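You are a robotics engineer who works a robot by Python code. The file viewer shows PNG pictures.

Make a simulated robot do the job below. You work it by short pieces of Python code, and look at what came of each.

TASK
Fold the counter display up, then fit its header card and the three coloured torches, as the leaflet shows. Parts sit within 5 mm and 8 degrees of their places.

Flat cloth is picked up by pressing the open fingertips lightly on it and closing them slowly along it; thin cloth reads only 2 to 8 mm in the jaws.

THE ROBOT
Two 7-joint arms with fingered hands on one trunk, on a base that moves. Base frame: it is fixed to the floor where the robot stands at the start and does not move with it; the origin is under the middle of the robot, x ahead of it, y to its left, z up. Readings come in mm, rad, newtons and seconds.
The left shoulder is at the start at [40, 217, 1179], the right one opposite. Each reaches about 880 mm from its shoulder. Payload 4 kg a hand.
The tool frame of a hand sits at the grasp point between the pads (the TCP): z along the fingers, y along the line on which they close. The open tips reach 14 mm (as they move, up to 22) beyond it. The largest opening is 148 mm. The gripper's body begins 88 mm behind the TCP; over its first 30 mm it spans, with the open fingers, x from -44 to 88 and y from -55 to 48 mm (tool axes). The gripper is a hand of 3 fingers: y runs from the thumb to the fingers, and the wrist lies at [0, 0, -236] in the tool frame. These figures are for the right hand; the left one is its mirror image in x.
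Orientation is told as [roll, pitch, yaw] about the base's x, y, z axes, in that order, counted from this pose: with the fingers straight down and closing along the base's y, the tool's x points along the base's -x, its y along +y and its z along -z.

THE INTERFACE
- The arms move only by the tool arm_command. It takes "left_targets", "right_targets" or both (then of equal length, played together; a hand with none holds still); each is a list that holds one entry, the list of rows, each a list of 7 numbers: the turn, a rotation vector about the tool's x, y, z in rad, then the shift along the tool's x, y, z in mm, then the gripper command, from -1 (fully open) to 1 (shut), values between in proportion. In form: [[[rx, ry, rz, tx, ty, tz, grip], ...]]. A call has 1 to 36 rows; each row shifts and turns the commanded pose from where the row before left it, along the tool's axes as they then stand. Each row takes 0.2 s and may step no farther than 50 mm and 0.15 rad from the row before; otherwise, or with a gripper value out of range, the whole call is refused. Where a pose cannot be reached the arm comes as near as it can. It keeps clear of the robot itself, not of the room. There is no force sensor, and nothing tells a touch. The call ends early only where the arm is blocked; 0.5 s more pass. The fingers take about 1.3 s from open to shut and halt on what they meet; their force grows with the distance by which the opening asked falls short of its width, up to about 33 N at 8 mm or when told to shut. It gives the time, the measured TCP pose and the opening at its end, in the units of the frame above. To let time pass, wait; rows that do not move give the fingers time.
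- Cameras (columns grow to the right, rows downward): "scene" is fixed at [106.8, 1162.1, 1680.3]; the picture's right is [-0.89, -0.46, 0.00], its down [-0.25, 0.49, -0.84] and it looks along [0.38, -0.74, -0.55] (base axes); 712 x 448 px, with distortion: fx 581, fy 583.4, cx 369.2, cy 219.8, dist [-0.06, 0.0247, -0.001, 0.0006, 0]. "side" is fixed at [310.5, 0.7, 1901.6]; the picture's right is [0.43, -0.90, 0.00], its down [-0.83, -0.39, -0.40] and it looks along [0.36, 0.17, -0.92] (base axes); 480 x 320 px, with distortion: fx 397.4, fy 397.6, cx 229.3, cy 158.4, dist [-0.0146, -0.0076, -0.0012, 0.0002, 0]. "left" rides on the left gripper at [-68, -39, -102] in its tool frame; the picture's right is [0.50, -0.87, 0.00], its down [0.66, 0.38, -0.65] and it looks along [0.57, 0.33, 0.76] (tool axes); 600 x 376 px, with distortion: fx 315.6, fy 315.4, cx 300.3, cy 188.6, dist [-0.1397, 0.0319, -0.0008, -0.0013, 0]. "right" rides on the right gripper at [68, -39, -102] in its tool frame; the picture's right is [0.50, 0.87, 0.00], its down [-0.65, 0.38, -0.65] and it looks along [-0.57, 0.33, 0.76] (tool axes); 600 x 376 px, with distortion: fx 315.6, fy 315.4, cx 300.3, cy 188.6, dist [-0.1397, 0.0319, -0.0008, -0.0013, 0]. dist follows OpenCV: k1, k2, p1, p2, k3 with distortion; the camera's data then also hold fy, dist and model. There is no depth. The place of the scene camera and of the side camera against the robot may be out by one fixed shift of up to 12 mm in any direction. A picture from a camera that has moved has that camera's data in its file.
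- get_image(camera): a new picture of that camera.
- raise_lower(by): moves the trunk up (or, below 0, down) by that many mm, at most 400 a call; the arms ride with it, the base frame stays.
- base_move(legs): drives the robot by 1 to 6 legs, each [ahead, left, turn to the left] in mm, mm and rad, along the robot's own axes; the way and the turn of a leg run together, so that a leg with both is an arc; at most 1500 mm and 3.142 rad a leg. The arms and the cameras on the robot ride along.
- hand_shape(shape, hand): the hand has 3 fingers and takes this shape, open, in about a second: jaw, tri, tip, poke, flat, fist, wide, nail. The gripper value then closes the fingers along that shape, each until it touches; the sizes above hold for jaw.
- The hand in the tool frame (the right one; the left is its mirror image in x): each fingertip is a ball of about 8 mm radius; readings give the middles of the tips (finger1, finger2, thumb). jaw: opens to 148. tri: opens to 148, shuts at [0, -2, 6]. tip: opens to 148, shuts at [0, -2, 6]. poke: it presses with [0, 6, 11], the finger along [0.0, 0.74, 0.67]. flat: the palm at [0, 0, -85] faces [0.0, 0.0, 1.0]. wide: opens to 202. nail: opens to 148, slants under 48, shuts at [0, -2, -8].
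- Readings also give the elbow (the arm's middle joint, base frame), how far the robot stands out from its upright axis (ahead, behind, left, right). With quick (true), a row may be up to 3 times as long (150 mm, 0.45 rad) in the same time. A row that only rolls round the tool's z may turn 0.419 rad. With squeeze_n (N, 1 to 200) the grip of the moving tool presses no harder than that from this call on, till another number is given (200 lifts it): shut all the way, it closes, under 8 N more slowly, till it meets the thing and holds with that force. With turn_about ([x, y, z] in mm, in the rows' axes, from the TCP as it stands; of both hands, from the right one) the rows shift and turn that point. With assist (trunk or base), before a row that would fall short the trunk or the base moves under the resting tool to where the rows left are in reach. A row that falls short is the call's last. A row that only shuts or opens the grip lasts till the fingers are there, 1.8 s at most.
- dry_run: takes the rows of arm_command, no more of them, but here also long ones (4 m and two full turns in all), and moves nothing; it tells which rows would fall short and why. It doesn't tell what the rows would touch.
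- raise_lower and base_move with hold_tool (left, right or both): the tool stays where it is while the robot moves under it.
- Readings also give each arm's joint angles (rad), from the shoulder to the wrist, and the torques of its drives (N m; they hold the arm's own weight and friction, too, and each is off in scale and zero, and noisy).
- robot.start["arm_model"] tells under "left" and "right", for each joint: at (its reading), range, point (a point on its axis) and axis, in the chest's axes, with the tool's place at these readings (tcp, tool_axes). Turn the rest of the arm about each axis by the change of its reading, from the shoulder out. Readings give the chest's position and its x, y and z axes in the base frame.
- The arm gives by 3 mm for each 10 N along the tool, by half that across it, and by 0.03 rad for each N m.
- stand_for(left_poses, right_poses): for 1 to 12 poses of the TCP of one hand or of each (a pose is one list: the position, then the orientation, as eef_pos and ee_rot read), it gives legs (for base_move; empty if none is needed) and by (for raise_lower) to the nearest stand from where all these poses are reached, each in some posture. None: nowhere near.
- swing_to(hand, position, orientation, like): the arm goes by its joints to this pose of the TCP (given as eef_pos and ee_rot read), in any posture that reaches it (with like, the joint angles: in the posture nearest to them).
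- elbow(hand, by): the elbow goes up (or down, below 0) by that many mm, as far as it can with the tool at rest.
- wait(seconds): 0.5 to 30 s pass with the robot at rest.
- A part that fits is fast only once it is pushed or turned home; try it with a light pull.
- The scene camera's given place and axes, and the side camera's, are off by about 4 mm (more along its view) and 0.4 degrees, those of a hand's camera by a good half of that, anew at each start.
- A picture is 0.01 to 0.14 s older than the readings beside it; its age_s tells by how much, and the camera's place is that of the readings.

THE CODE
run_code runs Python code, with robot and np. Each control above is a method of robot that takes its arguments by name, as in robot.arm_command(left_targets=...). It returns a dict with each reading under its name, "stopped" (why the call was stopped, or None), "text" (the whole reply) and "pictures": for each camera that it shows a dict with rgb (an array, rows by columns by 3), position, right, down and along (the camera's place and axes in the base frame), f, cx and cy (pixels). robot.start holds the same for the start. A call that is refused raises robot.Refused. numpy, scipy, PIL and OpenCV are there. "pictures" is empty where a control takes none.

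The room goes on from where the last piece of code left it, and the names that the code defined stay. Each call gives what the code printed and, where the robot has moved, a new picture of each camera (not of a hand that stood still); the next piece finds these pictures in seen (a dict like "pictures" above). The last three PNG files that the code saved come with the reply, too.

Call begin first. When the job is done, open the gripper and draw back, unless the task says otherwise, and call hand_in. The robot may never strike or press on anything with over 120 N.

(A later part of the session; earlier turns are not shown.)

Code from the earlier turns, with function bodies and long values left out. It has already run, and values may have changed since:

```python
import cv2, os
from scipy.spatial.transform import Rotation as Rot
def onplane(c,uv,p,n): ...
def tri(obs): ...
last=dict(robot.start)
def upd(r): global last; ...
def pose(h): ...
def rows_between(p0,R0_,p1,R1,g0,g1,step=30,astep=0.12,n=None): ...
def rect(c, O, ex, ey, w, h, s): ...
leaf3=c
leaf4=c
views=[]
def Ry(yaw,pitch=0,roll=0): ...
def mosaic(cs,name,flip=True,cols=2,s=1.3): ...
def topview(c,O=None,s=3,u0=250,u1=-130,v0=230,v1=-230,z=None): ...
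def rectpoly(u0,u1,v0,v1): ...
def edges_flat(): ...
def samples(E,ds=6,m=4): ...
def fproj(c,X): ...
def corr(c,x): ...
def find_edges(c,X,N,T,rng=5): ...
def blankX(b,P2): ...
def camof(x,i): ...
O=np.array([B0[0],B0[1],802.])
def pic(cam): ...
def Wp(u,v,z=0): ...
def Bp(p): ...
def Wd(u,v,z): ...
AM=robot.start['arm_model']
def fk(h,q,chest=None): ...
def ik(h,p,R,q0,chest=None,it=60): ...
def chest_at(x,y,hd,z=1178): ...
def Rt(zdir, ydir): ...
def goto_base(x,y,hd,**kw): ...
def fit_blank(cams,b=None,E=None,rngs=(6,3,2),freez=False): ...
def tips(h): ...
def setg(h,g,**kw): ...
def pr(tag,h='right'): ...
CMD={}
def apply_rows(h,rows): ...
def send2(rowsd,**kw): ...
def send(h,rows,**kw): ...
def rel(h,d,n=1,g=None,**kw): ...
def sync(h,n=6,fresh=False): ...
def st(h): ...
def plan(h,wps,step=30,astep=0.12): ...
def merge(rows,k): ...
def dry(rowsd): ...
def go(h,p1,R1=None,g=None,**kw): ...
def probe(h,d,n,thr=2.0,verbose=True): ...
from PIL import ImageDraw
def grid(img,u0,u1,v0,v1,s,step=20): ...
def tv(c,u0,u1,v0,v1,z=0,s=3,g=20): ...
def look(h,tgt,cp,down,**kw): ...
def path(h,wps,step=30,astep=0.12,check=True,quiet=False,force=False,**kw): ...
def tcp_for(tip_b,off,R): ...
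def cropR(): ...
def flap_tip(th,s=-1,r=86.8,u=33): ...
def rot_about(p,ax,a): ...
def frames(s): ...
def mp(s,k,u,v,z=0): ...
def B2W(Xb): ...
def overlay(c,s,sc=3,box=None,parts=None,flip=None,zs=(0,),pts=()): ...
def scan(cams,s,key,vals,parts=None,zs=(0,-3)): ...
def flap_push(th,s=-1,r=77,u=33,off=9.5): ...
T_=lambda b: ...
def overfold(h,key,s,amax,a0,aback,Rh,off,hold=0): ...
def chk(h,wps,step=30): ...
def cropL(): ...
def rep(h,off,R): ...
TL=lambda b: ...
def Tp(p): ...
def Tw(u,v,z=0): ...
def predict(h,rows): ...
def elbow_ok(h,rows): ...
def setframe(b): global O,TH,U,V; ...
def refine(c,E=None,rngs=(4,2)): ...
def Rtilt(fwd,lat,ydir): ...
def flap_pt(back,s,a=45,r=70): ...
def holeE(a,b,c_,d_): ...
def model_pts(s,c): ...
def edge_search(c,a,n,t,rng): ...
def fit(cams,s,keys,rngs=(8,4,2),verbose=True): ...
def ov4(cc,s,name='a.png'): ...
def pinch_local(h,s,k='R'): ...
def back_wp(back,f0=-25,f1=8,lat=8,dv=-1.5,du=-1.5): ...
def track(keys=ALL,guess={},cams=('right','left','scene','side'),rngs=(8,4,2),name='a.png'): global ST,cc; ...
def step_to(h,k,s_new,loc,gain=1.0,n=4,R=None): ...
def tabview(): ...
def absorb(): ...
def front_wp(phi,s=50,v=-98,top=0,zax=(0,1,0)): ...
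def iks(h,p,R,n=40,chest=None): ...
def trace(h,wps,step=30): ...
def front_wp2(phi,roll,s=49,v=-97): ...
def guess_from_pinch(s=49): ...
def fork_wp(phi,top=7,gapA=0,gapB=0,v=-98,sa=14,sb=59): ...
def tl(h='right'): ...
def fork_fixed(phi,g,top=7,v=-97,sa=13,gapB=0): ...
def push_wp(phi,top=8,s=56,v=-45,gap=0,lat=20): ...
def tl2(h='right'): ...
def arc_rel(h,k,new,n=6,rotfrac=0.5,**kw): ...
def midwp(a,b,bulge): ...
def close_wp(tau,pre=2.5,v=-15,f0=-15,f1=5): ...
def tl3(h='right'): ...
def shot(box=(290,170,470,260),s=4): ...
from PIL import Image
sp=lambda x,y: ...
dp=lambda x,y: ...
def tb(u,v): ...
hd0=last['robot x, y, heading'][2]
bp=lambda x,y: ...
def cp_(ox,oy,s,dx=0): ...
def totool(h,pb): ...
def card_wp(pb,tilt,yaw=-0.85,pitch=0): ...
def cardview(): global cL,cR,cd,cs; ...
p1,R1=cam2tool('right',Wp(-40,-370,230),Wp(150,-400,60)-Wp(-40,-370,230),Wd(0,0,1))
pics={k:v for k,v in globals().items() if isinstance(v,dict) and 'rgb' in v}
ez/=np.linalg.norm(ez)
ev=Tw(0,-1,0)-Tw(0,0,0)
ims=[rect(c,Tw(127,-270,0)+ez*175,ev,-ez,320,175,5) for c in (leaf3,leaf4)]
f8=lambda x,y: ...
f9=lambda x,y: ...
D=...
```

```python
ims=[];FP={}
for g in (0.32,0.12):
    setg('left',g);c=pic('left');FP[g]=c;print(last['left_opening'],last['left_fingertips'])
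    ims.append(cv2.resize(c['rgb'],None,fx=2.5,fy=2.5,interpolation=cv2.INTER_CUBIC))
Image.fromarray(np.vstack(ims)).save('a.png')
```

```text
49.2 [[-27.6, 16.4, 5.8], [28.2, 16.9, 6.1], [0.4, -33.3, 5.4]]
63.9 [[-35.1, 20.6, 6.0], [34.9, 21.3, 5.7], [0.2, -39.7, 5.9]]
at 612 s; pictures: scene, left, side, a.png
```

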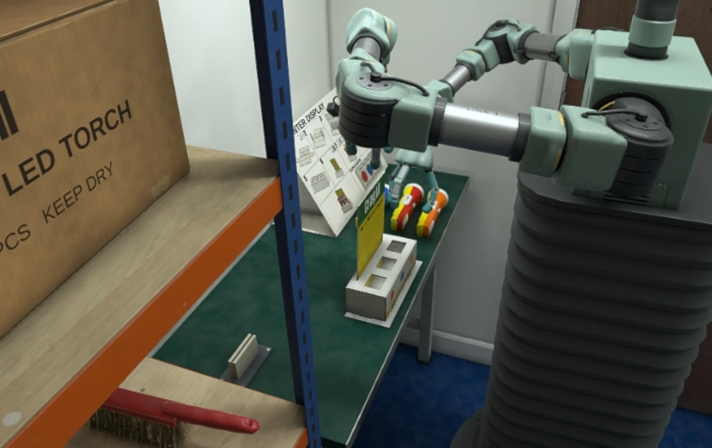

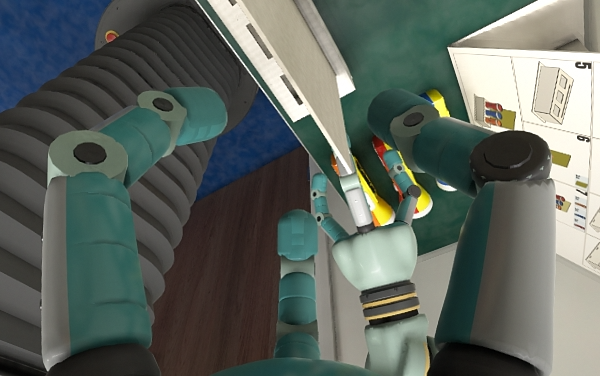

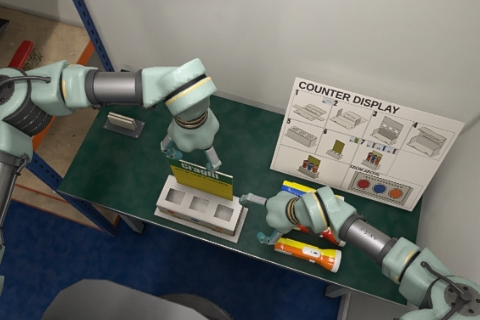

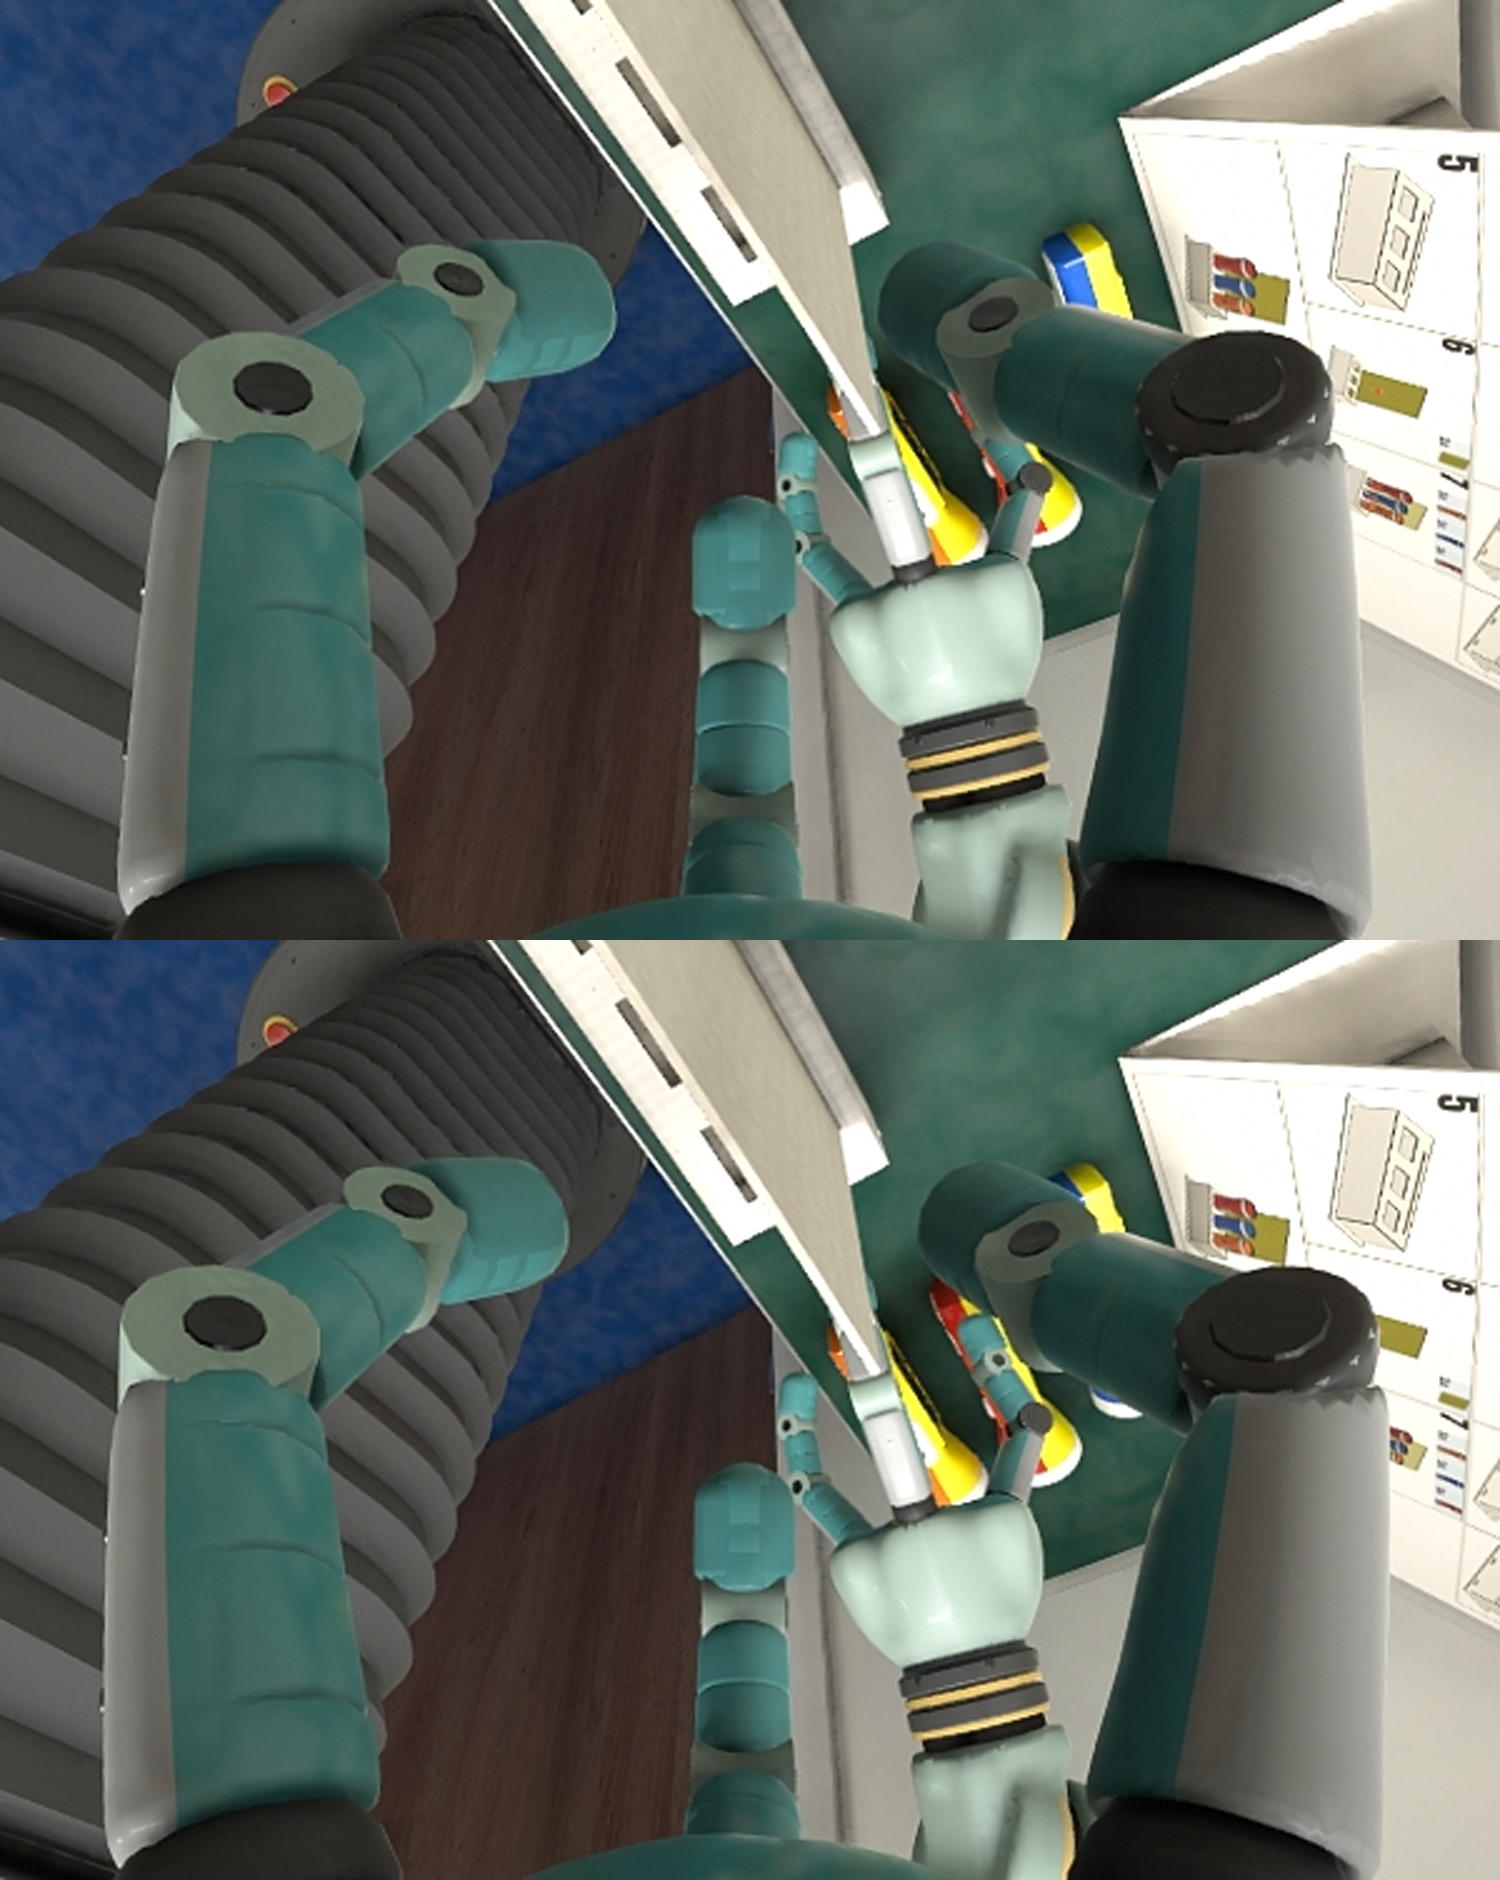

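```python
p,R=pose('left')
rad=R@np.array([-.866,.5,0]);nrm=R@np.array([-.5,-.866,0])
def fj(c,x_,y_,off=11):
    X=onplane(c,((x_+.5)/2.5-.5,(y_+.5)/2.5-.5),p+nrm*off,nrm);return round(float((X-p)@rad),1),round(float((X-p)@R[:,2]),1)
for g,pts_ in {0.32:[(273,388),(458,279),(172,400),(120,880),(388,860),(612,290),(540,240)],0.12:[(225,382),(407,260),(120,390),(105,880),(380,850),(567,280),(480,218)]}.items():
    print(g,[fj(FP[g],*q_) for q_ in pts_[:5]],[fj(FP[g],*q_,off=0) for q_ in pts_[5:]])
c=FP[0.32]
for x_,y_ in [(694,560),(795,560),(744,497)]:
    X=onplane(c,((x_+.5)/2.5-.5,(y_+.5)/2.5-.5),p+R@np.array([28,16.5,0]),R@np.array([.866,.5,0]));print((R.T@(X-p)).round(1))
```

```text
0.32 [(58.3, -41.1), (48.6, -9.5), (64.9, -47.5), (48.5, -86.1), (33.4, -80.5)] [(27.1, 25.4), (42.1, 30.6)]
0.12 [(62.3, -42.7), (55.3, -10.3), (69.0, -48.7), (49.3, -86.2), (34.1, -79.9)] [(35.0, 21.8), (52.9, 28.4)]
[23.4 24.5  2.6]
[33.2  7.5  2.7]
[28.2 16.2 20.7]
at 612 s; pictures: none, as the robot has not moved
```

```python
Z=np.array([0,0,1.])
def unit(a): a=np.array(a,float);return a/np.linalg.norm(a)
def TF(tail,e3,e1):
    e3=unit(Wd(*e3));e1=Wd(*e1);e1=unit(e1-e3*(e1@e3));return Wp(*tail),np.array([e1,np.cross(e3,e1),e3]).T
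def comp(A,B): return A[0]+A[1]@B[0],A[1]@B[1]
def inv(A): return -A[1].T@A[0],A[1].T
def zy(z,y): z=unit(z);y=np.array(y,float);y=unit(y-z*(y@z));return np.array([np.cross(y,z),y,z]).T
TOR={'orange':TF((-73.7,-226,18.7),(0.028,-1,0.047),(-1,0,0)),'red':TF((-0.8,-229.5,18.5),(0.033,-1,0.047),(-1,0,0)),'blue':TF((88.7,-197.5,18.3),(-0.031,-1,0.047),(-1,0,0))}
GR=(np.array([-8.7,-6,66.]),zy((0,1,0),(-1,0,0)))          # right tool in torch frame
def GLf(tf=18,ts=0,sc=160):
    # left tool in torch frame; e1 front, e2=-V in the end; ts>0: wrist toward +V
    z=unit((-np.tan(np.radians(tf)),np.tan(np.radians(ts)),-1));R=zy(z,(0.5,0.866,0));return np.array([0,0,sc])-6*z,R
def HO(pos,az,el):
    a,e=np.radians(az),np.radians(el);z=np.array([np.cos(e)*np.cos(a),np.cos(e)*np.sin(a),-np.sin(e)]);e3=np.array([np.sin(e)*np.cos(a),np.sin(e)*np.sin(a),np.cos(e)])
    R=TF((0,0,0),e3,np.cross(z,e3))[1];return Wp(*pos)-R@GR[0],R
def FIN(v,z=0,u=-53.7): return TF((u,v,z),(0,0,1),(-1,0,0))
def Rz(d): return Rot.from_rotvec(Z*np.radians(d)).as_matrix()
def sim(h,wps,chest=None,start=None,q=None,show=True):
    p,R=start or CMD[h];q=np.array(last[h+'_joint angles']) if q is None else q;rg=np.array(AM[h]['range']);Es=[]
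    q,e,pts=ik(h,p,R,q,chest)
    for w in wps:
        mm=9;ee=0;El=[]
        for r in rows_between(p,R,w[0],w[1],0,0,50,0.25):
            p=p+R@np.array(r[3:6]);R=R@Rot.from_rotvec(r[:3]).as_matrix();q,e,pts=ik(h,p,R,q,chest);mm=min(mm,np.minimum(q-rg[:,0],rg[:,1]-q).min());ee=max(ee,e);El.append(Tp(pts[3]))
        El=np.array(El);cl=El[:,1].min() if h=='right' else np.where(El[:,0]>-88,444-El[:,1],np.hypot(El[:,0]+88,np.maximum(444-El[:,1],0))).min()
        if show: print('  ',Bp(p).round(),'q',q.round(1).tolist(),'m %.2f e %.0f'%(mm,ee),'elbow',El[-1].round(),'cl %.0f'%cl)
    return q
def up(P_,d): return P_[0]+Wd(*d),P_[1]
def rseq(k,H):
    g=comp(TOR[k],GR);return [(Wp(-40,-230,200),Rt((0,0,-1),(0,-1,0))),up(g,(0,0,110)),g,up(g,(0,0,140)),(Wp(-40,-260,210),Rt((0,0,-1),(0,-1,0))),(Wp(-80,-250,230),Rt((0,0,-1),(-1,0,0))),comp(H,GR)]
def lseq(v,H,GL):
    g=comp(H,GL);pre=(g[0]-60*g[1][:,2],g[1]);f=comp(FIN(v),GL)
    return [(Wp(-100,20,380),Rt((0,0,-1),(0,1,0))),pre,g,(Wp(-170,20,330),Rz(-180)@f[1]),(Wp(-170,20,330),Rz(-90)@f[1]),(Wp(-150,v,300),f[1]),up(f,(0,0,90)),f]
for (bu,bv,z) in [(-560,-60,1260),(-590,-60,1260)]:
    ch=chest_at(*tb(bu,bv),hd0,z);H=HO((-170,-120,240),70,35)
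    print(bu,bv,z)
    for k in ('blue','orange'): print(k);sim('right',rseq(k,H),ch)
    print('left');sim('left',lseq(70.5,H,GLf()),ch)
```

```text
-560 -60 1260
blue
   [ -40. -230.  200.] q [1.9, 0.6, -2.1, 1.7, -1.8, 1.4, -0.9] m 0.46 e 0 elbow [-206. -458.  534.] cl -498
   [  95. -263.  137.] q [1.6, 0.3, -2.2, 0.8, -1.6, 1.4, -3.0] m 0.03 e 0 elbow [-159. -362.  463.] cl -448
   [  95. -263.   27.] q [1.4, 0.2, -2.1, 0.5, -1.6, 1.3, -3.0] m 0.03 e 0 elbow [-162. -321.  372.] cl -354
   [  95. -263.  167.] q [1.7, 0.3, -2.2, 0.9, -1.6, 1.5, -3.0] m 0.03 e 0 elbow [-161. -366.  483.] cl -366
   [ -40. -260.  210.] q [1.9, 0.7, -2.2, 1.7, -1.7, 1.4, -1.0] m 0.24 e 0 elbow [-220. -475.  547.] cl -475
   [ -80. -250.  230.] q [1.9, 0.7, -2.1, 1.9, -1.8, 1.5, 0.7] m 0.41 e 0 elbow [-234. -494.  547.] cl -494
   [-170. -120.  240.] q [1.4, 1.1, -1.7, 2.4, -2.3, 0.6, 1.8] m 0.08 e 0 elbow [-323. -585.  419.] cl -585
orange
   [ -40. -230.  200.] q [1.9, 0.6, -2.1, 1.7, -1.8, 1.4, -0.9] m 0.46 e 0 elbow [-206. -458.  534.] cl -498
   [ -63. -291.  138.] q [1.8, 0.7, -2.3, 1.8, -1.8, 1.2, -2.5] m 0.27 e 0 elbow [-220. -485.  520.] cl -485
   [ -63. -291.   28.] q [1.6, 0.6, -2.3, 1.6, -1.9, 1.0, -2.4] m 0.26 e 0 elbow [-202. -466.  446.] cl -480
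   [ -63. -291.  168.] q [1.9, 0.7, -2.3, 1.8, -1.8, 1.3, -2.5] m 0.26 e 0 elbow [-227. -488.  539.] cl -488
   [ -40. -260.  210.] q [1.9, 0.7, -2.1, 1.7, -1.7, 1.4, -1.0] m 0.29 e 0 elbow [-220. -477.  542.] cl -486
   [ -80. -250.  230.] q [1.9, 0.7, -2.0, 1.9, -1.8, 1.5, 0.7] m 0.43 e 0 elbow [-234. -496.  541.] cl -496
   [-170. -120.  240.] q [1.3, 1.1, -1.7, 2.4, -2.3, 0.6, 1.7] m 0.08 e 0 elbow [-324. -586.  414.] cl -586
left
   [-100.   20.  380.] q [1.9, 0.3, -1.6, 1.7, -1.9, 2.0, -0.9] m 0.61 e 0 elbow [-199.  257.  588.] cl 217
   [-110.  -41.  365.] q [1.7, 0.3, -1.5, 1.3, -1.5, 2.0, -2.1] m 0.69 e 0 elbow [-173.  243.  502.] cl 199
   [-139.  -65.  318.] q [1.6, 0.3, -1.4, 1.5, -1.5, 1.8, -2.0] m 0.70 e 0 elbow [-171.  243.  465.] cl 217
   [-170.   20.  330.] q [1.8, 0.3, -1.6, 1.7, -1.7, 2.0, -1.4] m 0.73 e 0 elbow [-187.  262.  548.] cl 204
   [-170.   20.  330.] q [1.7, 0.6, -1.4, 2.1, -1.9, 1.7, 0.5] m 0.41 e 0 elbow [-212.  341.  495.] cl 161
   [-150.   71.  300.] q [1.7, 0.5, -1.4, 2.3, -2.4, 2.1, 2.0] m 0.21 e 0 elbow [-204.  326.  492.] cl 160
   [-56.  71. 256.] q [1.6, 0.5, -1.5, 2.0, -2.5, 1.9, 1.8] m 0.32 e 0 elbow [-198.  318.  459.] cl 164
   [-56.  70. 166.] q [1.4, 0.5, -1.6, 1.9, -2.6, 1.8, 1.9] m 0.24 e 0 elbow [-203.  317.  399.] cl 168
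-590 -60 1260
blue
   [ -40. -230.  200.] q [1.8, 0.6, -2.1, 1.6, -1.7, 1.4, -1.1] m 0.48 e 0 elbow [-226. -443.  527.] cl -481
   [  95. -263.  137.] q [1.5, 0.2, -2.1, 0.4, -1.6, 1.6, -3.0] m 0.03 e 1 elbow [-181. -307.  428.] cl -432
   [  95. -263.   27.] q [1.4, 0.2, -2.3, 0.5, -1.3, 1.3, -3.0] m 0.03 e 39 elbow [-190. -302.  373.] cl -302
   [  95. -263.  167.] q [1.6, 0.2, -2.1, 0.5, -1.6, 1.6, -3.0] m 0.03 e 7 elbow [-181. -316.  452.] cl -316
   [ -40. -260.  210.] q [1.9, 0.6, -2.1, 1.6, -1.7, 1.4, -1.1] m 0.06 e 0 elbow [-239. -461.  537.] cl -461
   [ -80. -250.  230.] q [1.9, 0.7, -2.0, 1.8, -1.8, 1.5, 0.6] m 0.44 e 0 elbow [-253. -482.  541.] cl -482
   [-170. -120.  240.] q [1.4, 1.1, -1.7, 2.3, -2.1, 0.6, 1.6] m 0.19 e 0 elbow [-342. -579.  417.] cl -579
orange
   [ -40. -230.  200.] q [1.8, 0.6, -2.1, 1.6, -1.7, 1.4, -1.1] m 0.48 e 0 elbow [-226. -443.  527.] cl -481
   [ -63. -291.  138.] q [1.8, 0.7, -2.2, 1.6, -1.8, 1.3, -2.6] m 0.32 e 0 elbow [-241. -474.  511.] cl -474
   [ -63. -291.   28.] q [1.6, 0.6, -2.2, 1.5, -1.8, 1.1, -2.5] m 0.31 e 0 elbow [-226. -454.  437.] cl -469
   [ -63. -291.  168.] q [1.9, 0.7, -2.2, 1.7, -1.8, 1.3, -2.6] m 0.31 e 0 elbow [-246. -476.  529.] cl -476
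   [ -40. -260.  210.] q [1.9, 0.6, -2.1, 1.6, -1.7, 1.4, -1.1] m 0.34 e 0 elbow [-239. -462.  535.] cl -474
   [ -80. -250.  230.] q [1.9, 0.7, -2.0, 1.8, -1.8, 1.5, 0.6] m 0.46 e 0 elbow [-253. -483.  537.] cl -483
   [-170. -120.  240.] q [1.3, 1.1, -1.6, 2.3, -2.1, 0.6, 1.6] m 0.19 e 0 elbow [-343. -579.  413.] cl -579
left
   [-100.   20.  380.] q [1.9, 0.3, -1.6, 1.5, -1.9, 2.0, -1.0] m 0.56 e 0 elbow [-225.  245.  588.] cl 242
   [-110.  -41.  365.] q [1.7, 0.2, -1.5, 1.1, -1.5, 2.1, -2.3] m 0.63 e 0 elbow [-200.  220.  511.] cl 226
   [-139.  -65.  318.] q [1.6, 0.2, -1.5, 1.3, -1.5, 1.9, -2.1] m 0.64 e 0 elbow [-197.  226.  473.] cl 244
   [-170.   20.  330.] q [1.8, 0.3, -1.7, 1.6, -1.7, 2.0, -1.5] m 0.69 e 0 elbow [-215.  251.  552.] cl 229
   [-170.   20.  330.] q [1.7, 0.6, -1.4, 2.0, -1.9, 1.7, 0.4] m 0.53 e 0 elbow [-239.  335.  496.] cl 186
   [-150.   71.  300.] q [1.6, 0.5, -1.4, 2.2, -2.4, 2.1, 1.9] m 0.32 e 0 elbow [-234.  327.  489.] cl 185
   [-56.  71. 256.] q [1.6, 0.5, -1.5, 1.8, -2.5, 1.9, 1.8] m 0.39 e 0 elbow [-224.  310.  458.] cl 187
   [-56.  70. 166.] q [1.4, 0.5, -1.5, 1.8, -2.6, 1.8, 1.8] m 0.26 e 0 elbow [-229.  308.  398.] cl 192
at 612 s; pictures: none, as the robot has not moved
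```

```python
for (bu,bv,z,dh) in [(-520,-60,1200,0),(-520,-40,1230,0.15),(-530,-100,1200,0.3)]:
    ch=chest_at(*tb(bu,bv),hd0+dh,z);H=HO((-150,0,250),70,45)
    print(bu,bv,z,dh)
    for k in ('blue','orange'): print(k);sim('right',rseq(k,H),ch)
    print('left');sim('left',lseq(70.5,H,GLf()),ch)
```

```text
-520 -60 1200 0
blue
   [ -40. -230.  200.] q [2.0, 0.7, -2.1, 1.9, -1.8, 1.5, -0.9] m 0.50 e 0 elbow [-191. -479.  509.] cl -523
   [  95. -263.  137.] q [1.8, 0.5, -2.2, 1.2, -1.6, 1.5, -2.9] m 0.11 e 0 elbow [-139. -408.  460.] cl -471
   [  95. -263.   27.] q [1.6, 0.4, -2.2, 1.1, -1.7, 1.3, -2.8] m 0.14 e 0 elbow [-129. -395.  388.] cl -406
   [  95. -263.  167.] q [1.9, 0.5, -2.2, 1.2, -1.6, 1.5, -2.9] m 0.08 e 0 elbow [-143. -409.  479.] cl -409
   [ -40. -260.  210.] q [2.0, 0.7, -2.1, 1.9, -1.7, 1.5, -1.0] m 0.37 e 0 elbow [-208. -497.  517.] cl -497
   [ -80. -250.  230.] q [2.1, 0.8, -2.0, 2.0, -1.8, 1.6, 0.7] m 0.46 e 0 elbow [-220. -511.  516.] cl -511
   [-150.    0.  250.] q [1.7, 0.6, -1.6, 2.5, -2.4, 1.1, 2.2] m 0.06 e 0 elbow [-155. -452.  431.] cl -513
orange
   [ -40. -230.  200.] q [2.0, 0.7, -2.1, 1.9, -1.8, 1.5, -0.9] m 0.50 e 0 elbow [-191. -479.  509.] cl -523
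   [ -63. -291.  138.] q [2.0, 0.8, -2.3, 2.0, -1.8, 1.3, -2.4] m 0.29 e 0 elbow [-210. -510.  496.] cl -510
   [ -63. -291.   28.] q [1.7, 0.7, -2.3, 1.9, -2.0, 1.2, -2.3] m 0.26 e 0 elbow [-184. -497.  428.] cl -507
   [ -63. -291.  168.] q [2.1, 0.8, -2.3, 2.0, -1.8, 1.4, -2.5] m 0.27 e 0 elbow [-218. -511.  513.] cl -511
   [ -40. -260.  210.] q [2.0, 0.7, -2.1, 1.9, -1.7, 1.5, -1.0] m 0.32 e 0 elbow [-208. -498.  517.] cl -509
   [ -80. -250.  230.] q [2.1, 0.8, -2.0, 2.0, -1.8, 1.6, 0.7] m 0.46 e 0 elbow [-220. -512.  515.] cl -512
   [-150.    0.  250.] q [1.7, 0.6, -1.6, 2.5, -2.4, 1.1, 2.1] m 0.06 e 0 elbow [-155. -452.  430.] cl -513
left
   [-100.   20.  380.] q [2.1, 0.3, -1.5, 1.7, -1.8, 2.1, -0.9] m 0.64 e 0 elbow [-177.  261.  565.] cl 204
   [-83.  98. 357.] q [1.7, 0.6, -1.5, 1.3, -1.4, 2.2, -2.4] m 0.55 e 0 elbow [-181.  352.  450.] cl 131
   [-115.   67.  316.] q [1.6, 0.6, -1.4, 1.6, -1.4, 2.0, -2.2] m 0.68 e 0 elbow [-182.  360.  416.] cl 126
   [-170.   20.  330.] q [1.9, 0.4, -1.5, 1.8, -1.6, 2.1, -1.3] m 0.70 e 0 elbow [-160.  268.  523.] cl 130
   [-170.   20.  330.] q [1.8, 0.6, -1.3, 2.2, -1.7, 1.8, 0.6] m 0.35 e 0 elbow [-182.  341.  484.] cl 139
   [-150.   71.  300.] q [1.9, 0.5, -1.4, 2.4, -2.2, 2.1, 2.2] m 0.15 e 0 elbow [-177.  324.  501.] cl 137
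   [-56.  71. 256.] q [1.8, 0.5, -1.5, 2.1, -2.3, 1.9, 2.0] m 0.24 e 0 elbow [-168.  324.  465.] cl 144
   [-56.  70. 166.] q [1.6, 0.5, -1.6, 2.1, -2.5, 1.8, 2.1] m 0.39 e 0 elbow [-162.  325.  405.] cl 140
-520 -40 1230 0.15
blue
   [ -40. -230.  200.] q [2.0, 0.9, -2.1, 2.0, -1.9, 1.5, -0.8] m 0.43 e 0 elbow [-178. -486.  512.] cl -521
   [  95. -263.  137.] q [1.8, 0.7, -2.2, 1.4, -1.7, 1.4, -2.8] m 0.22 e 0 elbow [-123. -418.  483.] cl -479
   [  95. -263.   27.] q [1.6, 0.7, -2.2, 1.2, -1.7, 1.2, -2.7] m 0.25 e 0 elbow [-110. -399.  412.] cl -413
   [  95. -263.  167.] q [1.9, 0.7, -2.2, 1.4, -1.7, 1.4, -2.8] m 0.19 e 0 elbow [-128. -420.  500.] cl -420
   [ -40. -260.  210.] q [2.1, 1.0, -2.2, 2.0, -1.9, 1.5, -0.9] m 0.32 e 0 elbow [-198. -505.  517.] cl -505
   [ -80. -250.  230.] q [2.0, 1.1, -2.0, 2.2, -1.9, 1.7, 0.7] m 0.35 e 0 elbow [-210. -519.  507.] cl -519
   [-150.    0.  250.] q [1.6, 0.8, -1.7, 2.5, -2.5, 1.1, 2.2] m 0.03 e 53 elbow [-139. -450.  436.] cl -518
orange
   [ -40. -230.  200.] q [2.0, 0.9, -2.1, 2.0, -1.9, 1.5, -0.8] m 0.43 e 0 elbow [-178. -486.  512.] cl -521
   [ -63. -291.  138.] q [2.0, 1.0, -2.4, 2.1, -2.0, 1.3, -2.4] m 0.16 e 0 elbow [-201. -513.  501.] cl -513
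   [ -63. -291.   28.] q [1.7, 1.0, -2.4, 2.0, -2.1, 1.1, -2.2] m 0.16 e 0 elbow [-171. -491.  442.] cl -507
   [ -63. -291.  168.] q [2.1, 1.0, -2.4, 2.1, -1.9, 1.4, -2.5] m 0.15 e 0 elbow [-209. -515.  516.] cl -515
   [ -40. -260.  210.] q [2.1, 1.0, -2.2, 2.0, -1.9, 1.5, -0.9] m 0.19 e 0 elbow [-198. -505.  516.] cl -514
   [ -80. -250.  230.] q [2.0, 1.1, -2.0, 2.2, -1.9, 1.7, 0.7] m 0.35 e 0 elbow [-210. -519.  506.] cl -519
   [-150.    0.  250.] q [1.6, 0.8, -1.7, 2.5, -2.5, 1.1, 2.2] m 0.03 e 53 elbow [-139. -451.  434.] cl -518
left
   [-100.   20.  380.] q [2.0, 0.1, -1.5, 1.6, -1.8, 2.0, -0.9] m 0.41 e 0 elbow [-195.  258.  580.] cl 215
   [-83.  98. 357.] q [1.7, 0.4, -1.5, 1.2, -1.5, 2.2, -2.5] m 0.46 e 0 elbow [-194.  341.  471.] cl 146
   [-115.   67.  316.] q [1.6, 0.4, -1.4, 1.4, -1.4, 2.0, -2.3] m 0.59 e 0 elbow [-196.  350.  433.] cl 143
   [-170.   20.  330.] q [1.9, 0.1, -1.6, 1.7, -1.6, 2.0, -1.4] m 0.55 e 0 elbow [-180.  264.  538.] cl 145
   [-170.   20.  330.] q [1.7, 0.4, -1.3, 2.1, -1.8, 1.8, 0.5] m 0.44 e 0 elbow [-196.  341.  487.] cl 149
   [-150.   71.  300.] q [1.7, 0.3, -1.4, 2.3, -2.3, 2.1, 2.1] m 0.24 e 0 elbow [-190.  325.  493.] cl 146
   [-56.  71. 256.] q [1.6, 0.3, -1.5, 2.0, -2.4, 2.0, 1.9] m 0.35 e 0 elbow [-183.  321.  458.] cl 154
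   [-56.  70. 166.] q [1.5, 0.3, -1.6, 2.0, -2.6, 1.9, 2.0] m 0.29 e 0 elbow [-184.  322.  395.] cl 154
-530 -100 1200 0.3
blue
   [ -40. -230.  200.] q [2.1, 1.0, -2.1, 2.1, -1.9, 1.6, -0.7] m 0.42 e 0 elbow [-141. -509.  489.] cl -549
   [  95. -263.  137.] q [1.9, 0.8, -2.3, 1.5, -1.7, 1.4, -2.7] m 0.31 e 0 elbow [-102. -454.  470.] cl -504
   [  95. -263.   27.] q [1.7, 0.8, -2.2, 1.4, -1.8, 1.2, -2.6] m 0.32 e 0 elbow [ -86. -437.  407.] cl -450
   [  95. -263.  167.] q [2.0, 0.8, -2.3, 1.5, -1.7, 1.5, -2.7] m 0.30 e 0 elbow [-107. -456.  486.] cl -456
   [ -40. -260.  210.] q [2.2, 1.1, -2.2, 2.1, -1.9, 1.7, -0.8] m 0.31 e 0 elbow [-161. -532.  492.] cl -532
   [ -80. -250.  230.] q [2.1, 1.1, -2.0, 2.2, -1.9, 1.8, 0.8] m 0.29 e 0 elbow [-165. -539.  484.] cl -539
   [-150.    0.  250.] q [1.7, 0.8, -1.7, 2.5, -2.6, 1.3, 2.4] m 0.03 e 52 elbow [ -86. -431.  439.] cl -534
orange
   [ -40. -230.  200.] q [2.1, 1.0, -2.1, 2.1, -1.9, 1.6, -0.7] m 0.42 e 0 elbow [-141. -509.  489.] cl -549
   [ -63. -291.  138.] q [2.1, 1.1, -2.4, 2.2, -2.0, 1.5, -2.3] m 0.19 e 0 elbow [-167. -544.  474.] cl -544
   [ -63. -291.   28.] q [1.8, 1.1, -2.4, 2.1, -2.1, 1.2, -2.1] m 0.17 e 0 elbow [-137. -521.  423.] cl -538
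   [ -63. -291.  168.] q [2.2, 1.1, -2.4, 2.2, -1.9, 1.5, -2.3] m 0.17 e 0 elbow [-174. -547.  488.] cl -547
   [ -40. -260.  210.] q [2.1, 1.1, -2.2, 2.1, -1.9, 1.7, -0.8] m 0.22 e 0 elbow [-161. -533.  491.] cl -545
   [ -80. -250.  230.] q [2.1, 1.1, -2.0, 2.2, -1.9, 1.8, 0.8] m 0.29 e 0 elbow [-165. -539.  483.] cl -539
   [-150.    0.  250.] q [1.7, 0.8, -1.7, 2.5, -2.6, 1.3, 2.4] m 0.03 e 52 elbow [ -86. -431.  438.] cl -534
left
   [-100.   20.  380.] q [2.1, 0.1, -1.6, 1.4, -1.8, 2.1, -1.2] m 0.32 e 0 elbow [-256.  224.  570.] cl 277
   [-83.  98. 357.] q [1.8, 0.1, -1.8, 0.8, -1.6, 2.6, -3.0] m 0.03 e 0 elbow [-232.  248.  487.] cl 229
   [-115.   67.  316.] q [1.7, 0.2, -1.6, 1.1, -1.5, 2.3, -2.7] m 0.11 e 0 elbow [-241.  286.  446.] cl 220
   [-170.   20.  330.] q [2.0, 0.1, -1.6, 1.6, -1.7, 2.2, -1.7] m 0.51 e 0 elbow [-243.  235.  536.] cl 221
   [-170.   20.  330.] q [1.8, 0.4, -1.3, 1.9, -1.8, 1.8, 0.2] m 0.55 e 0 elbow [-267.  320.  475.] cl 218
   [-150.   71.  300.] q [1.8, 0.4, -1.3, 2.1, -2.3, 2.1, 1.8] m 0.37 e 0 elbow [-268.  321.  477.] cl 217
   [-56.  71. 256.] q [1.7, 0.3, -1.5, 1.8, -2.3, 1.9, 1.7] m 0.47 e 0 elbow [-247.  298.  443.] cl 215
   [-56.  70. 166.] q [1.5, 0.3, -1.5, 1.9, -2.5, 1.8, 1.7] m 0.39 e 0 elbow [-246.  301.  381.] cl 213
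at 612 s; pictures: none, as the robot has not moved
```

```python
ch=chest_at(*tb(-528,-50),hd0+0.05,1230)
qR0=np.array([1.9,0.7,-2.1,1.9,-1.8,1.5,0.7]);qL0=np.array([1.8,0.3,-1.5,1.5,-1.6,2.0,-1.8])
res=[]
for u_ in (-100,-60,-20,20):
  for v_ in (-220,-180,-140):
    for z_ in (250,290):
      for az in (60,90,110):
        for el in (35,50):
            H=HO((u_,v_,z_),az,el);gr=comp(H,GR);gl=comp(H,GLf())
            q1,e1_,p1_=ik('right',*gr,qR0,ch);q2,e2_,p2_=ik('left',gl[0]-50*gl[1][:,2],gl[1],qL0,ch)
            m=min(np.minimum(q-np.array(AM[h]['range'])[:,0],np.array(AM[h]['range'])[:,1]-q).min() for h,q in(('right',q1),('left',q2)))
            if max(e1_,e2_)<2: res.append((round(m,2),u_,v_,z_,az,el,Tp(p1_[3])[1].round(),Tp(p2_[3])[:2].round().tolist(),Bp(gl[0]).round().tolist(),q1.round(1).tolist(),q2.round(1).tolist()))
res=[r for r in res if r[6]>-515];res.sort(reverse=True)
for r in res[:14]: print(r)
```

```text
(np.float64(0.8), -20, -140, 290, 110, 50, np.float64(-486.0), [-184.0, 343.0], [-38.0, -61.0, 349.0], [1.8, 0.8, -1.8, 1.6, -1.2, 1.5, -0.1], [1.5, 0.5, -1.1, 1.6, -1.5, 1.4, -1.3])
(np.float64(0.8), -20, -140, 250, 110, 50, np.float64(-487.0), [-188.0, 347.0], [-38.0, -61.0, 309.0], [1.7, 0.8, -1.8, 1.6, -1.2, 1.4, -0.1], [1.4, 0.5, -1.1, 1.6, -1.6, 1.4, -1.3])
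(np.float64(0.79), 20, -140, 290, 110, 50, np.float64(-459.0), [-173.0, 321.0], [2.0, -61.0, 349.0], [1.8, 0.7, -1.8, 1.3, -1.2, 1.6, -0.2], [1.5, 0.4, -1.2, 1.4, -1.5, 1.5, -1.4])
(np.float64(0.79), 20, -140, 250, 110, 50, np.float64(-460.0), [-176.0, 325.0], [2.0, -61.0, 309.0], [1.7, 0.7, -1.8, 1.4, -1.2, 1.5, -0.2], [1.4, 0.4, -1.2, 1.4, -1.5, 1.4, -1.4])
(np.float64(0.76), -20, -180, 290, 110, 50, np.float64(-506.0), [-170.0, 314.0], [-38.0, -101.0, 349.0], [1.8, 0.9, -1.8, 1.5, -1.2, 1.5, -0.2], [1.5, 0.4, -1.1, 1.6, -1.6, 1.4, -1.2])
(np.float64(0.75), -20, -180, 250, 110, 50, np.float64(-506.0), [-174.0, 318.0], [-38.0, -101.0, 309.0], [1.7, 0.9, -1.8, 1.5, -1.2, 1.5, -0.2], [1.4, 0.4, -1.2, 1.6, -1.6, 1.4, -1.2])
(np.float64(0.74), 20, -180, 290, 110, 50, np.float64(-477.0), [-161.0, 292.0], [2.0, -101.0, 349.0], [1.8, 0.8, -1.8, 1.3, -1.2, 1.6, -0.3], [1.5, 0.3, -1.2, 1.4, -1.5, 1.5, -1.4])
(np.float64(0.74), 20, -180, 250, 110, 50, np.float64(-479.0), [-164.0, 296.0], [2.0, -101.0, 309.0], [1.7, 0.8, -1.8, 1.3, -1.2, 1.6, -0.3], [1.4, 0.4, -1.2, 1.4, -1.6, 1.4, -1.4])
(np.float64(0.73), -20, -140, 250, 110, 35, np.float64(-497.0), [-160.0, 286.0], [-31.0, -78.0, 328.0], [1.5, 0.8, -1.7, 1.5, -1.0, 1.4, -0.3], [1.6, 0.3, -1.3, 1.4, -1.6, 1.6, -1.3])
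(np.float64(0.72), -60, -140, 290, 110, 50, np.float64(-509.0), [-194.0, 360.0], [-78.0, -61.0, 349.0], [1.8, 0.9, -1.8, 1.7, -1.2, 1.4, 0.0], [1.5, 0.6, -1.1, 1.8, -1.5, 1.4, -1.1])
(np.float64(0.71), -20, -140, 290, 110, 35, np.float64(-499.0), [-162.0, 279.0], [-31.0, -78.0, 368.0], [1.6, 0.9, -1.7, 1.5, -1.0, 1.5, -0.3], [1.7, 0.3, -1.3, 1.4, -1.6, 1.7, -1.3])
(np.float64(0.69), -60, -140, 250, 110, 50, np.float64(-509.0), [-200.0, 365.0], [-78.0, -61.0, 309.0], [1.7, 0.9, -1.8, 1.8, -1.2, 1.3, 0.0], [1.4, 0.6, -1.1, 1.8, -1.6, 1.3, -1.1])
(np.float64(0.67), 20, -220, 250, 110, 50, np.float64(-494.0), [-154.0, 266.0], [2.0, -141.0, 309.0], [1.7, 0.8, -1.9, 1.3, -1.2, 1.6, -0.4], [1.4, 0.3, -1.2, 1.4, -1.6, 1.4, -1.3])
(np.float64(0.66), 20, -140, 250, 110, 35, np.float64(-467.0), [-153.0, 260.0], [9.0, -78.0, 328.0], [1.6, 0.7, -1.7, 1.2, -1.0, 1.6, -0.4], [1.7, 0.3, -1.3, 1.2, -1.6, 1.7, -1.4])
at 612 s; pictures: none, as the robot has not moved
```

```python
path('right',[(Wp(-45,-215,200),None),(Wp(-20,-215,290),Rt((0,0,-1),(-0.7,-0.7,0)))])
path('left',[(Wp(-30,-10,400),None),(Wp(-80,10,420),Rt((0,0,-1),(-0.7,0.7,0)))])
goto_base(*tb(-528,-50),hd0+0.05)
upd(robot.raise_lower(by=-70))
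for h in ('left','right'): CMD[h]=pose(h); sync(h); st(h)
print(last['chest position'],Tp([*last['robot x, y, heading'][:2],802]))
track(['du','dv','yaw'],rngs=(3,2),name=None)
H0=HO((-10,-195,265),110,45)
def rseq(k,H):
    g=comp(TOR[k],GR);return [(Wp(0,-250,200),Rt((0,0,-1),(0,-1,0))),up(g,(0,0,110)),g,up(g,(0,0,140)),(Wp(-10,-250,220),Rt((0,0,-1),(0,-1,0))),(Wp(-10,-240,250),Rt((0,0,-1),(-1,-.3,0))),comp(H,GR)]
sim('right',rseq('blue',H0));print();sim('left',lseq(0,H0,GLf()))
```

```text
right elbow would go to [-226.25 -550.39  497.81]
Traceback (most recent call last):
  File "code123", line 1, in <module>
    path('right',[(Wp(-45,-215,200),None),(Wp(-20,-215,290),Rt((0,0,-1),(-0.7,-0.7,0)))])
    ~~~~^^^^^^^^^^^^^^^^^^^^^^^^^^^^^^^^^^^^^^^^^^^^^^^^^^^^^^^^^^^^^^^^^^^^^^^^^^^^^^^^^
  File "code25", line 21, in path
    if check and not force and not elbow_ok(h,rows): raise RuntimeError('elbow')
                                                     ^^^^^^^^^^^^^^^^^^^^^^^^^^^
RuntimeError: elbow
at 612 s; pictures: none, as the robot has not moved
```

```python
path('right',[(Wp(-25,-200,170),Rt((0,0.1,-1),(-0.9,0.3,0))),(Wp(-10,-215,290),Rt((0,0,-1),(-0.7,-0.7,0)))])
path('left',[(Wp(-30,-10,400),None),(Wp(-80,10,420),Rt((0,0,-1),(-0.7,0.7,0)))])
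goto_base(*tb(-528,-50),hd0+0.05)
upd(robot.raise_lower(by=-70))
for h in ('left','right'): CMD[h]=pose(h); sync(h); st(h)
print(last['chest position'],Tp([*last['robot x, y, heading'][:2],802]))
track(['du','dv','yaw'],rngs=(3,2),name=None)
H0=HO((-10,-195,265),110,45)
def rseq(k,H):
    g=comp(TOR[k],GR);return [(Wp(0,-250,200),Rt((0,0,-1),(0,-1,0))),up(g,(0,0,110)),g,up(g,(0,0,140)),(Wp(-10,-250,220),Rt((0,0,-1),(0,-1,0))),(Wp(-10,-240,250),Rt((0,0,-1),(-1,-.3,0))),comp(H,GR)]
sim('right',rseq('blue',H0));print();sim('left',lseq(0,H0,GLf()))
```

```text
right at [  -9.4 -214.5  289.7] err [ 0.6  0.5 -0.3] ang 0.005 open 92.0 elbow [-164. -432.  618.] q [2.0, 0.6, -2.1, 1.8, -1.7, 1.4, -0.1]
left at [-79.8   8.3 419.8] err [ 0.2 -1.7 -0.2] ang 0.001 open 64.1 elbow [-148.  280.  617.] q [1.9, 0.3, -1.5, 1.8, -1.9, 2.1, -0.0]
base [100.6, 123.0, 0.198]
sync left [-0.4  0.9 -1.7] [0.6 0.2 0.7] [-0.0003, 0.0002, -0.0004]
left at [-99.4  32.8 347. ] err [ 0.9  0.  -1.3] ang 0.001 open 64.1 elbow [-182.  298.  546.] q [1.9, 0.3, -1.5, 1.8, -1.9, 2.1, -0.0]
sync right [-0.6  0.2  0.1] [0.4 0.4 0.7] [-0.0, -0.0, -0.0004]
right at [ -17.9 -187.7  218.7] err [-0.3 -0.5 -0.9] ang 0.0 open 92.0 elbow [-161. -412.  550.] q [2.0, 0.6, -2.1, 1.8, -1.7, 1.4, -0.1]
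[104.8, 122.9, 1238.2] [-526.02  -51.76    0.  ]
{'du': 0.9, 'dv': -0.1, 'yaw': 0.0}
{'right': ['base:38/38', 'top:42/52', 'R:7/8'], 'left': ['top:41/41'], 'scene': ['base:104/104', 'top:152/152', 'front:25/28', 'L:5/5'], 'side': ['base:110/110', 'top:91/96', 'front:2/4']}
   [  -0. -250.  200.] q [2.0, 0.7, -2.2, 1.7, -1.7, 1.4, -1.0] m 0.34 e 0 elbow [-180. -466.  537.] cl -466
   [  95. -263.  137.] q [1.8, 0.5, -2.2, 1.2, -1.6, 1.4, -2.9] m 0.15 e 0 elbow [-133. -401.  484.] cl -457
   [  95. -263.   27.] q [1.5, 0.5, -2.2, 1.0, -1.6, 1.2, -2.8] m 0.17 e 0 elbow [-124. -381.  407.] cl -396
   [  95. -263.  167.] q [1.8, 0.5, -2.3, 1.2, -1.6, 1.4, -2.9] m 0.13 e 0 elbow [-137. -403.  503.] cl -403
   [ -10. -250.  220.] q [2.0, 0.7, -2.2, 1.8, -1.7, 1.4, -1.0] m 0.31 e 0 elbow [-188. -469.  552.] cl -469
   [ -10. -240.  250.] q [2.1, 0.7, -2.2, 1.8, -1.7, 1.5, 0.2] m 0.34 e 0 elbow [-190. -466.  563.] cl -469
   [ -10. -195.  265.] q [1.8, 0.9, -1.9, 1.4, -1.1, 1.5, -0.4] m 0.46 e 0 elbow [-199. -510.  473.] cl -510

   [-100.   20.  380.] q [2.0, 0.3, -1.6, 1.7, -1.8, 2.0, -0.9] m 0.68 e 0 elbow [-182.  263.  583.] cl 191
   [-22. -77. 372.] q [1.5, 0.3, -1.2, 1.5, -1.6, 1.5, -1.2] m 0.73 e 0 elbow [-157.  285.  428.] cl 169
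   [ -26. -121.  331.] q [1.4, 0.2, -1.2, 1.5, -1.7, 1.4, -1.1] m 0.65 e 0 elbow [-150.  255.  403.] cl 185
   [-170.   20.  330.] q [1.8, 0.3, -1.5, 1.8, -1.7, 2.0, -1.3] m 0.68 e 0 elbow [-165.  268.  535.] cl 185
   [-170.   20.  330.] q [1.7, 0.5, -1.3, 2.2, -1.9, 1.8, 0.5] m 0.36 e 0 elbow [-185.  341.  484.] cl 142
   [-150.   -0.  300.] q [1.7, 0.2, -1.4, 2.2, -2.4, 2.2, 2.2] m 0.23 e 0 elbow [-151.  247.  494.] cl 143
   [-56.  -0. 256.] q [1.6, 0.3, -1.5, 1.9, -2.5, 2.0, 2.0] m 0.38 e 0 elbow [-149.  256.  460.] cl 198
   [-56.  -0. 166.] q [1.5, 0.3, -1.6, 1.9, -2.6, 1.9, 2.0] m 0.25 e 0 elbow [-151.  256.  396.] cl 197
at 628 s; pictures: scene, right, left, side
```

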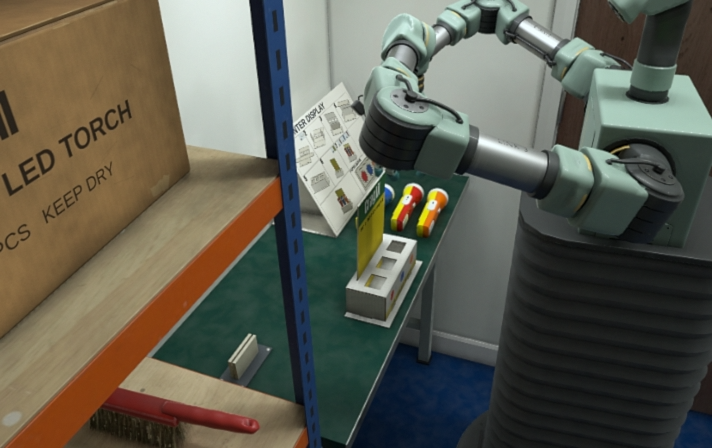

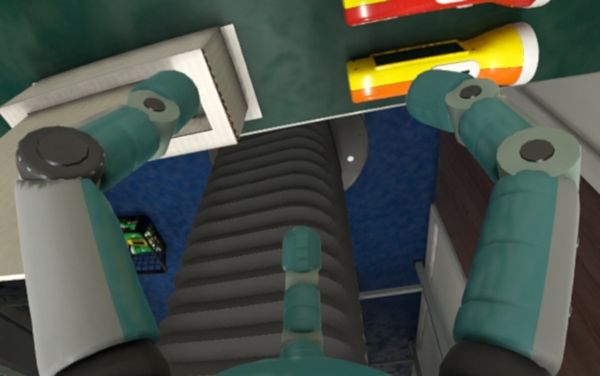

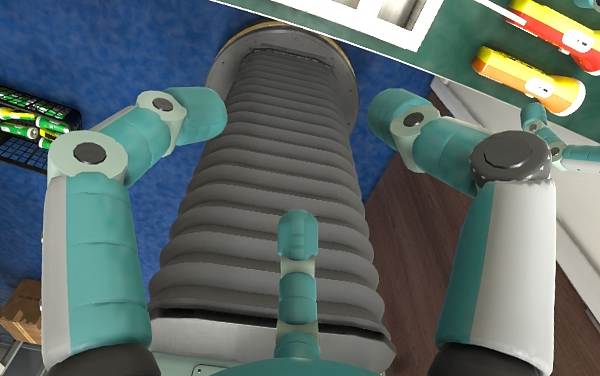

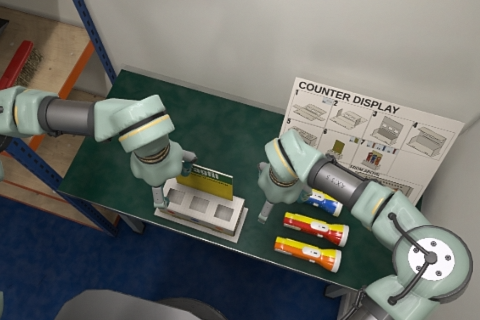

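```python
def tlines():
    L=[];a=np.linspace(0,2*np.pi,49)
    def sq(s,a1=16,a2=21,n=4): return np.stack([a1*np.sign(np.cos(a))*abs(np.cos(a))**(2/n),a2*np.sign(np.sin(a))*abs(np.sin(a))**(2/n),0*a+s],1)
    L+=[sq(0.5),sq(124)]+[np.stack([28.5*np.cos(a),28.5*np.sin(a),0*a+s],1) for s in(160,175)]
    for sg in(1,-1): L.append(np.array([[0,sg*21,0],[0,sg*21,124],[0,sg*28,160]],float))
    L.append(np.array([[20,-4,97],[20,4,97],[20,4,111],[20,-4,111],[20,-4,97]],float))
    return L
TL=tlines()
def tov(c,Ts,sc=3,box=None,flip=False,extra=()):
    H_,W_=c['rgb'].shape[:2]
    if box is None:
        uv=np.vstack([fproj(c,T[0]+l@T[1].T) for T in Ts[:1] for l in TL]);uv=uv[uv[:,0]>-900]
        x0,y0=np.maximum(uv.min(0)-15,0).astype(int);x1,y1=np.minimum(uv.max(0)+15,[W_,H_]).astype(int);box=(x0,y0,x1,y1)
        if x1-x0<10 or y1-y0<10: box=(0,0,W_,H_)
    if sc is None: sc=min(700/(box[3]-box[1]),800/(box[2]-box[0]))
    im=Image.fromarray(c['rgb'][box[1]:box[3],box[0]:box[2]]).resize((int((box[2]-box[0])*sc),int((box[3]-box[1])*sc)),Image.BICUBIC);d=ImageDraw.Draw(im,'RGBA')
    for T in Ts:
        for l in TL:
            uv=fproj(c,T[0]+l@T[1].T)
            if (uv<-900).any(): continue
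            d.line([tuple(t) for t in (uv+.5-np.array(box[:2]))*sc],fill=(255,0,255,230),width=1)
    for l in extra:
        uv=fproj(c,l)
        if not (uv<-900).any(): d.line([tuple(t) for t in (uv+.5-np.array(box[:2]))*sc],fill=(0,255,255,230),width=1)
    return np.array(im)
def tile(ims,name='a.png',cols=2):
    h=max(i.shape[0] for i in ims);w=max(i.shape[1] for i in ims);rows=(len(ims)+cols-1)//cols
    M=np.zeros((h*rows,w*cols,3),np.uint8)
    for k,i in enumerate(ims): M[(k//cols)*h:(k//cols)*h+i.shape[0],(k%cols)*w:(k%cols)*w+i.shape[1]]=i
    Image.fromarray(M).save(name)
def tshow(T,cams=('right','left','scene','side'),name='a.png',extra=()):
    global tc
    tc={k:pic(k) for k in cams};tile([tov(tc[k],[T],None,extra=extra) for k in cams],name)
g=comp(TOR['blue'],GR)
path('right',[(Wp(10,-240,190),Rt((0,0,-1),(0,-1,0)),0.05),(*up(g,(0,0,75)),0.05)])
tshow(TOR['blue'],('right','scene','side'))
```

```text
right at [  96.  -262.4  101.9] err [ 0.6  1.  -0.5] ang 0.001 open 69.2 elbow [-130. -378.  458.] q [1.7, 0.5, -2.2, 1.2, -1.7, 1.3, -2.8]
at 632 s; pictures: scene, right, side, a.png
```

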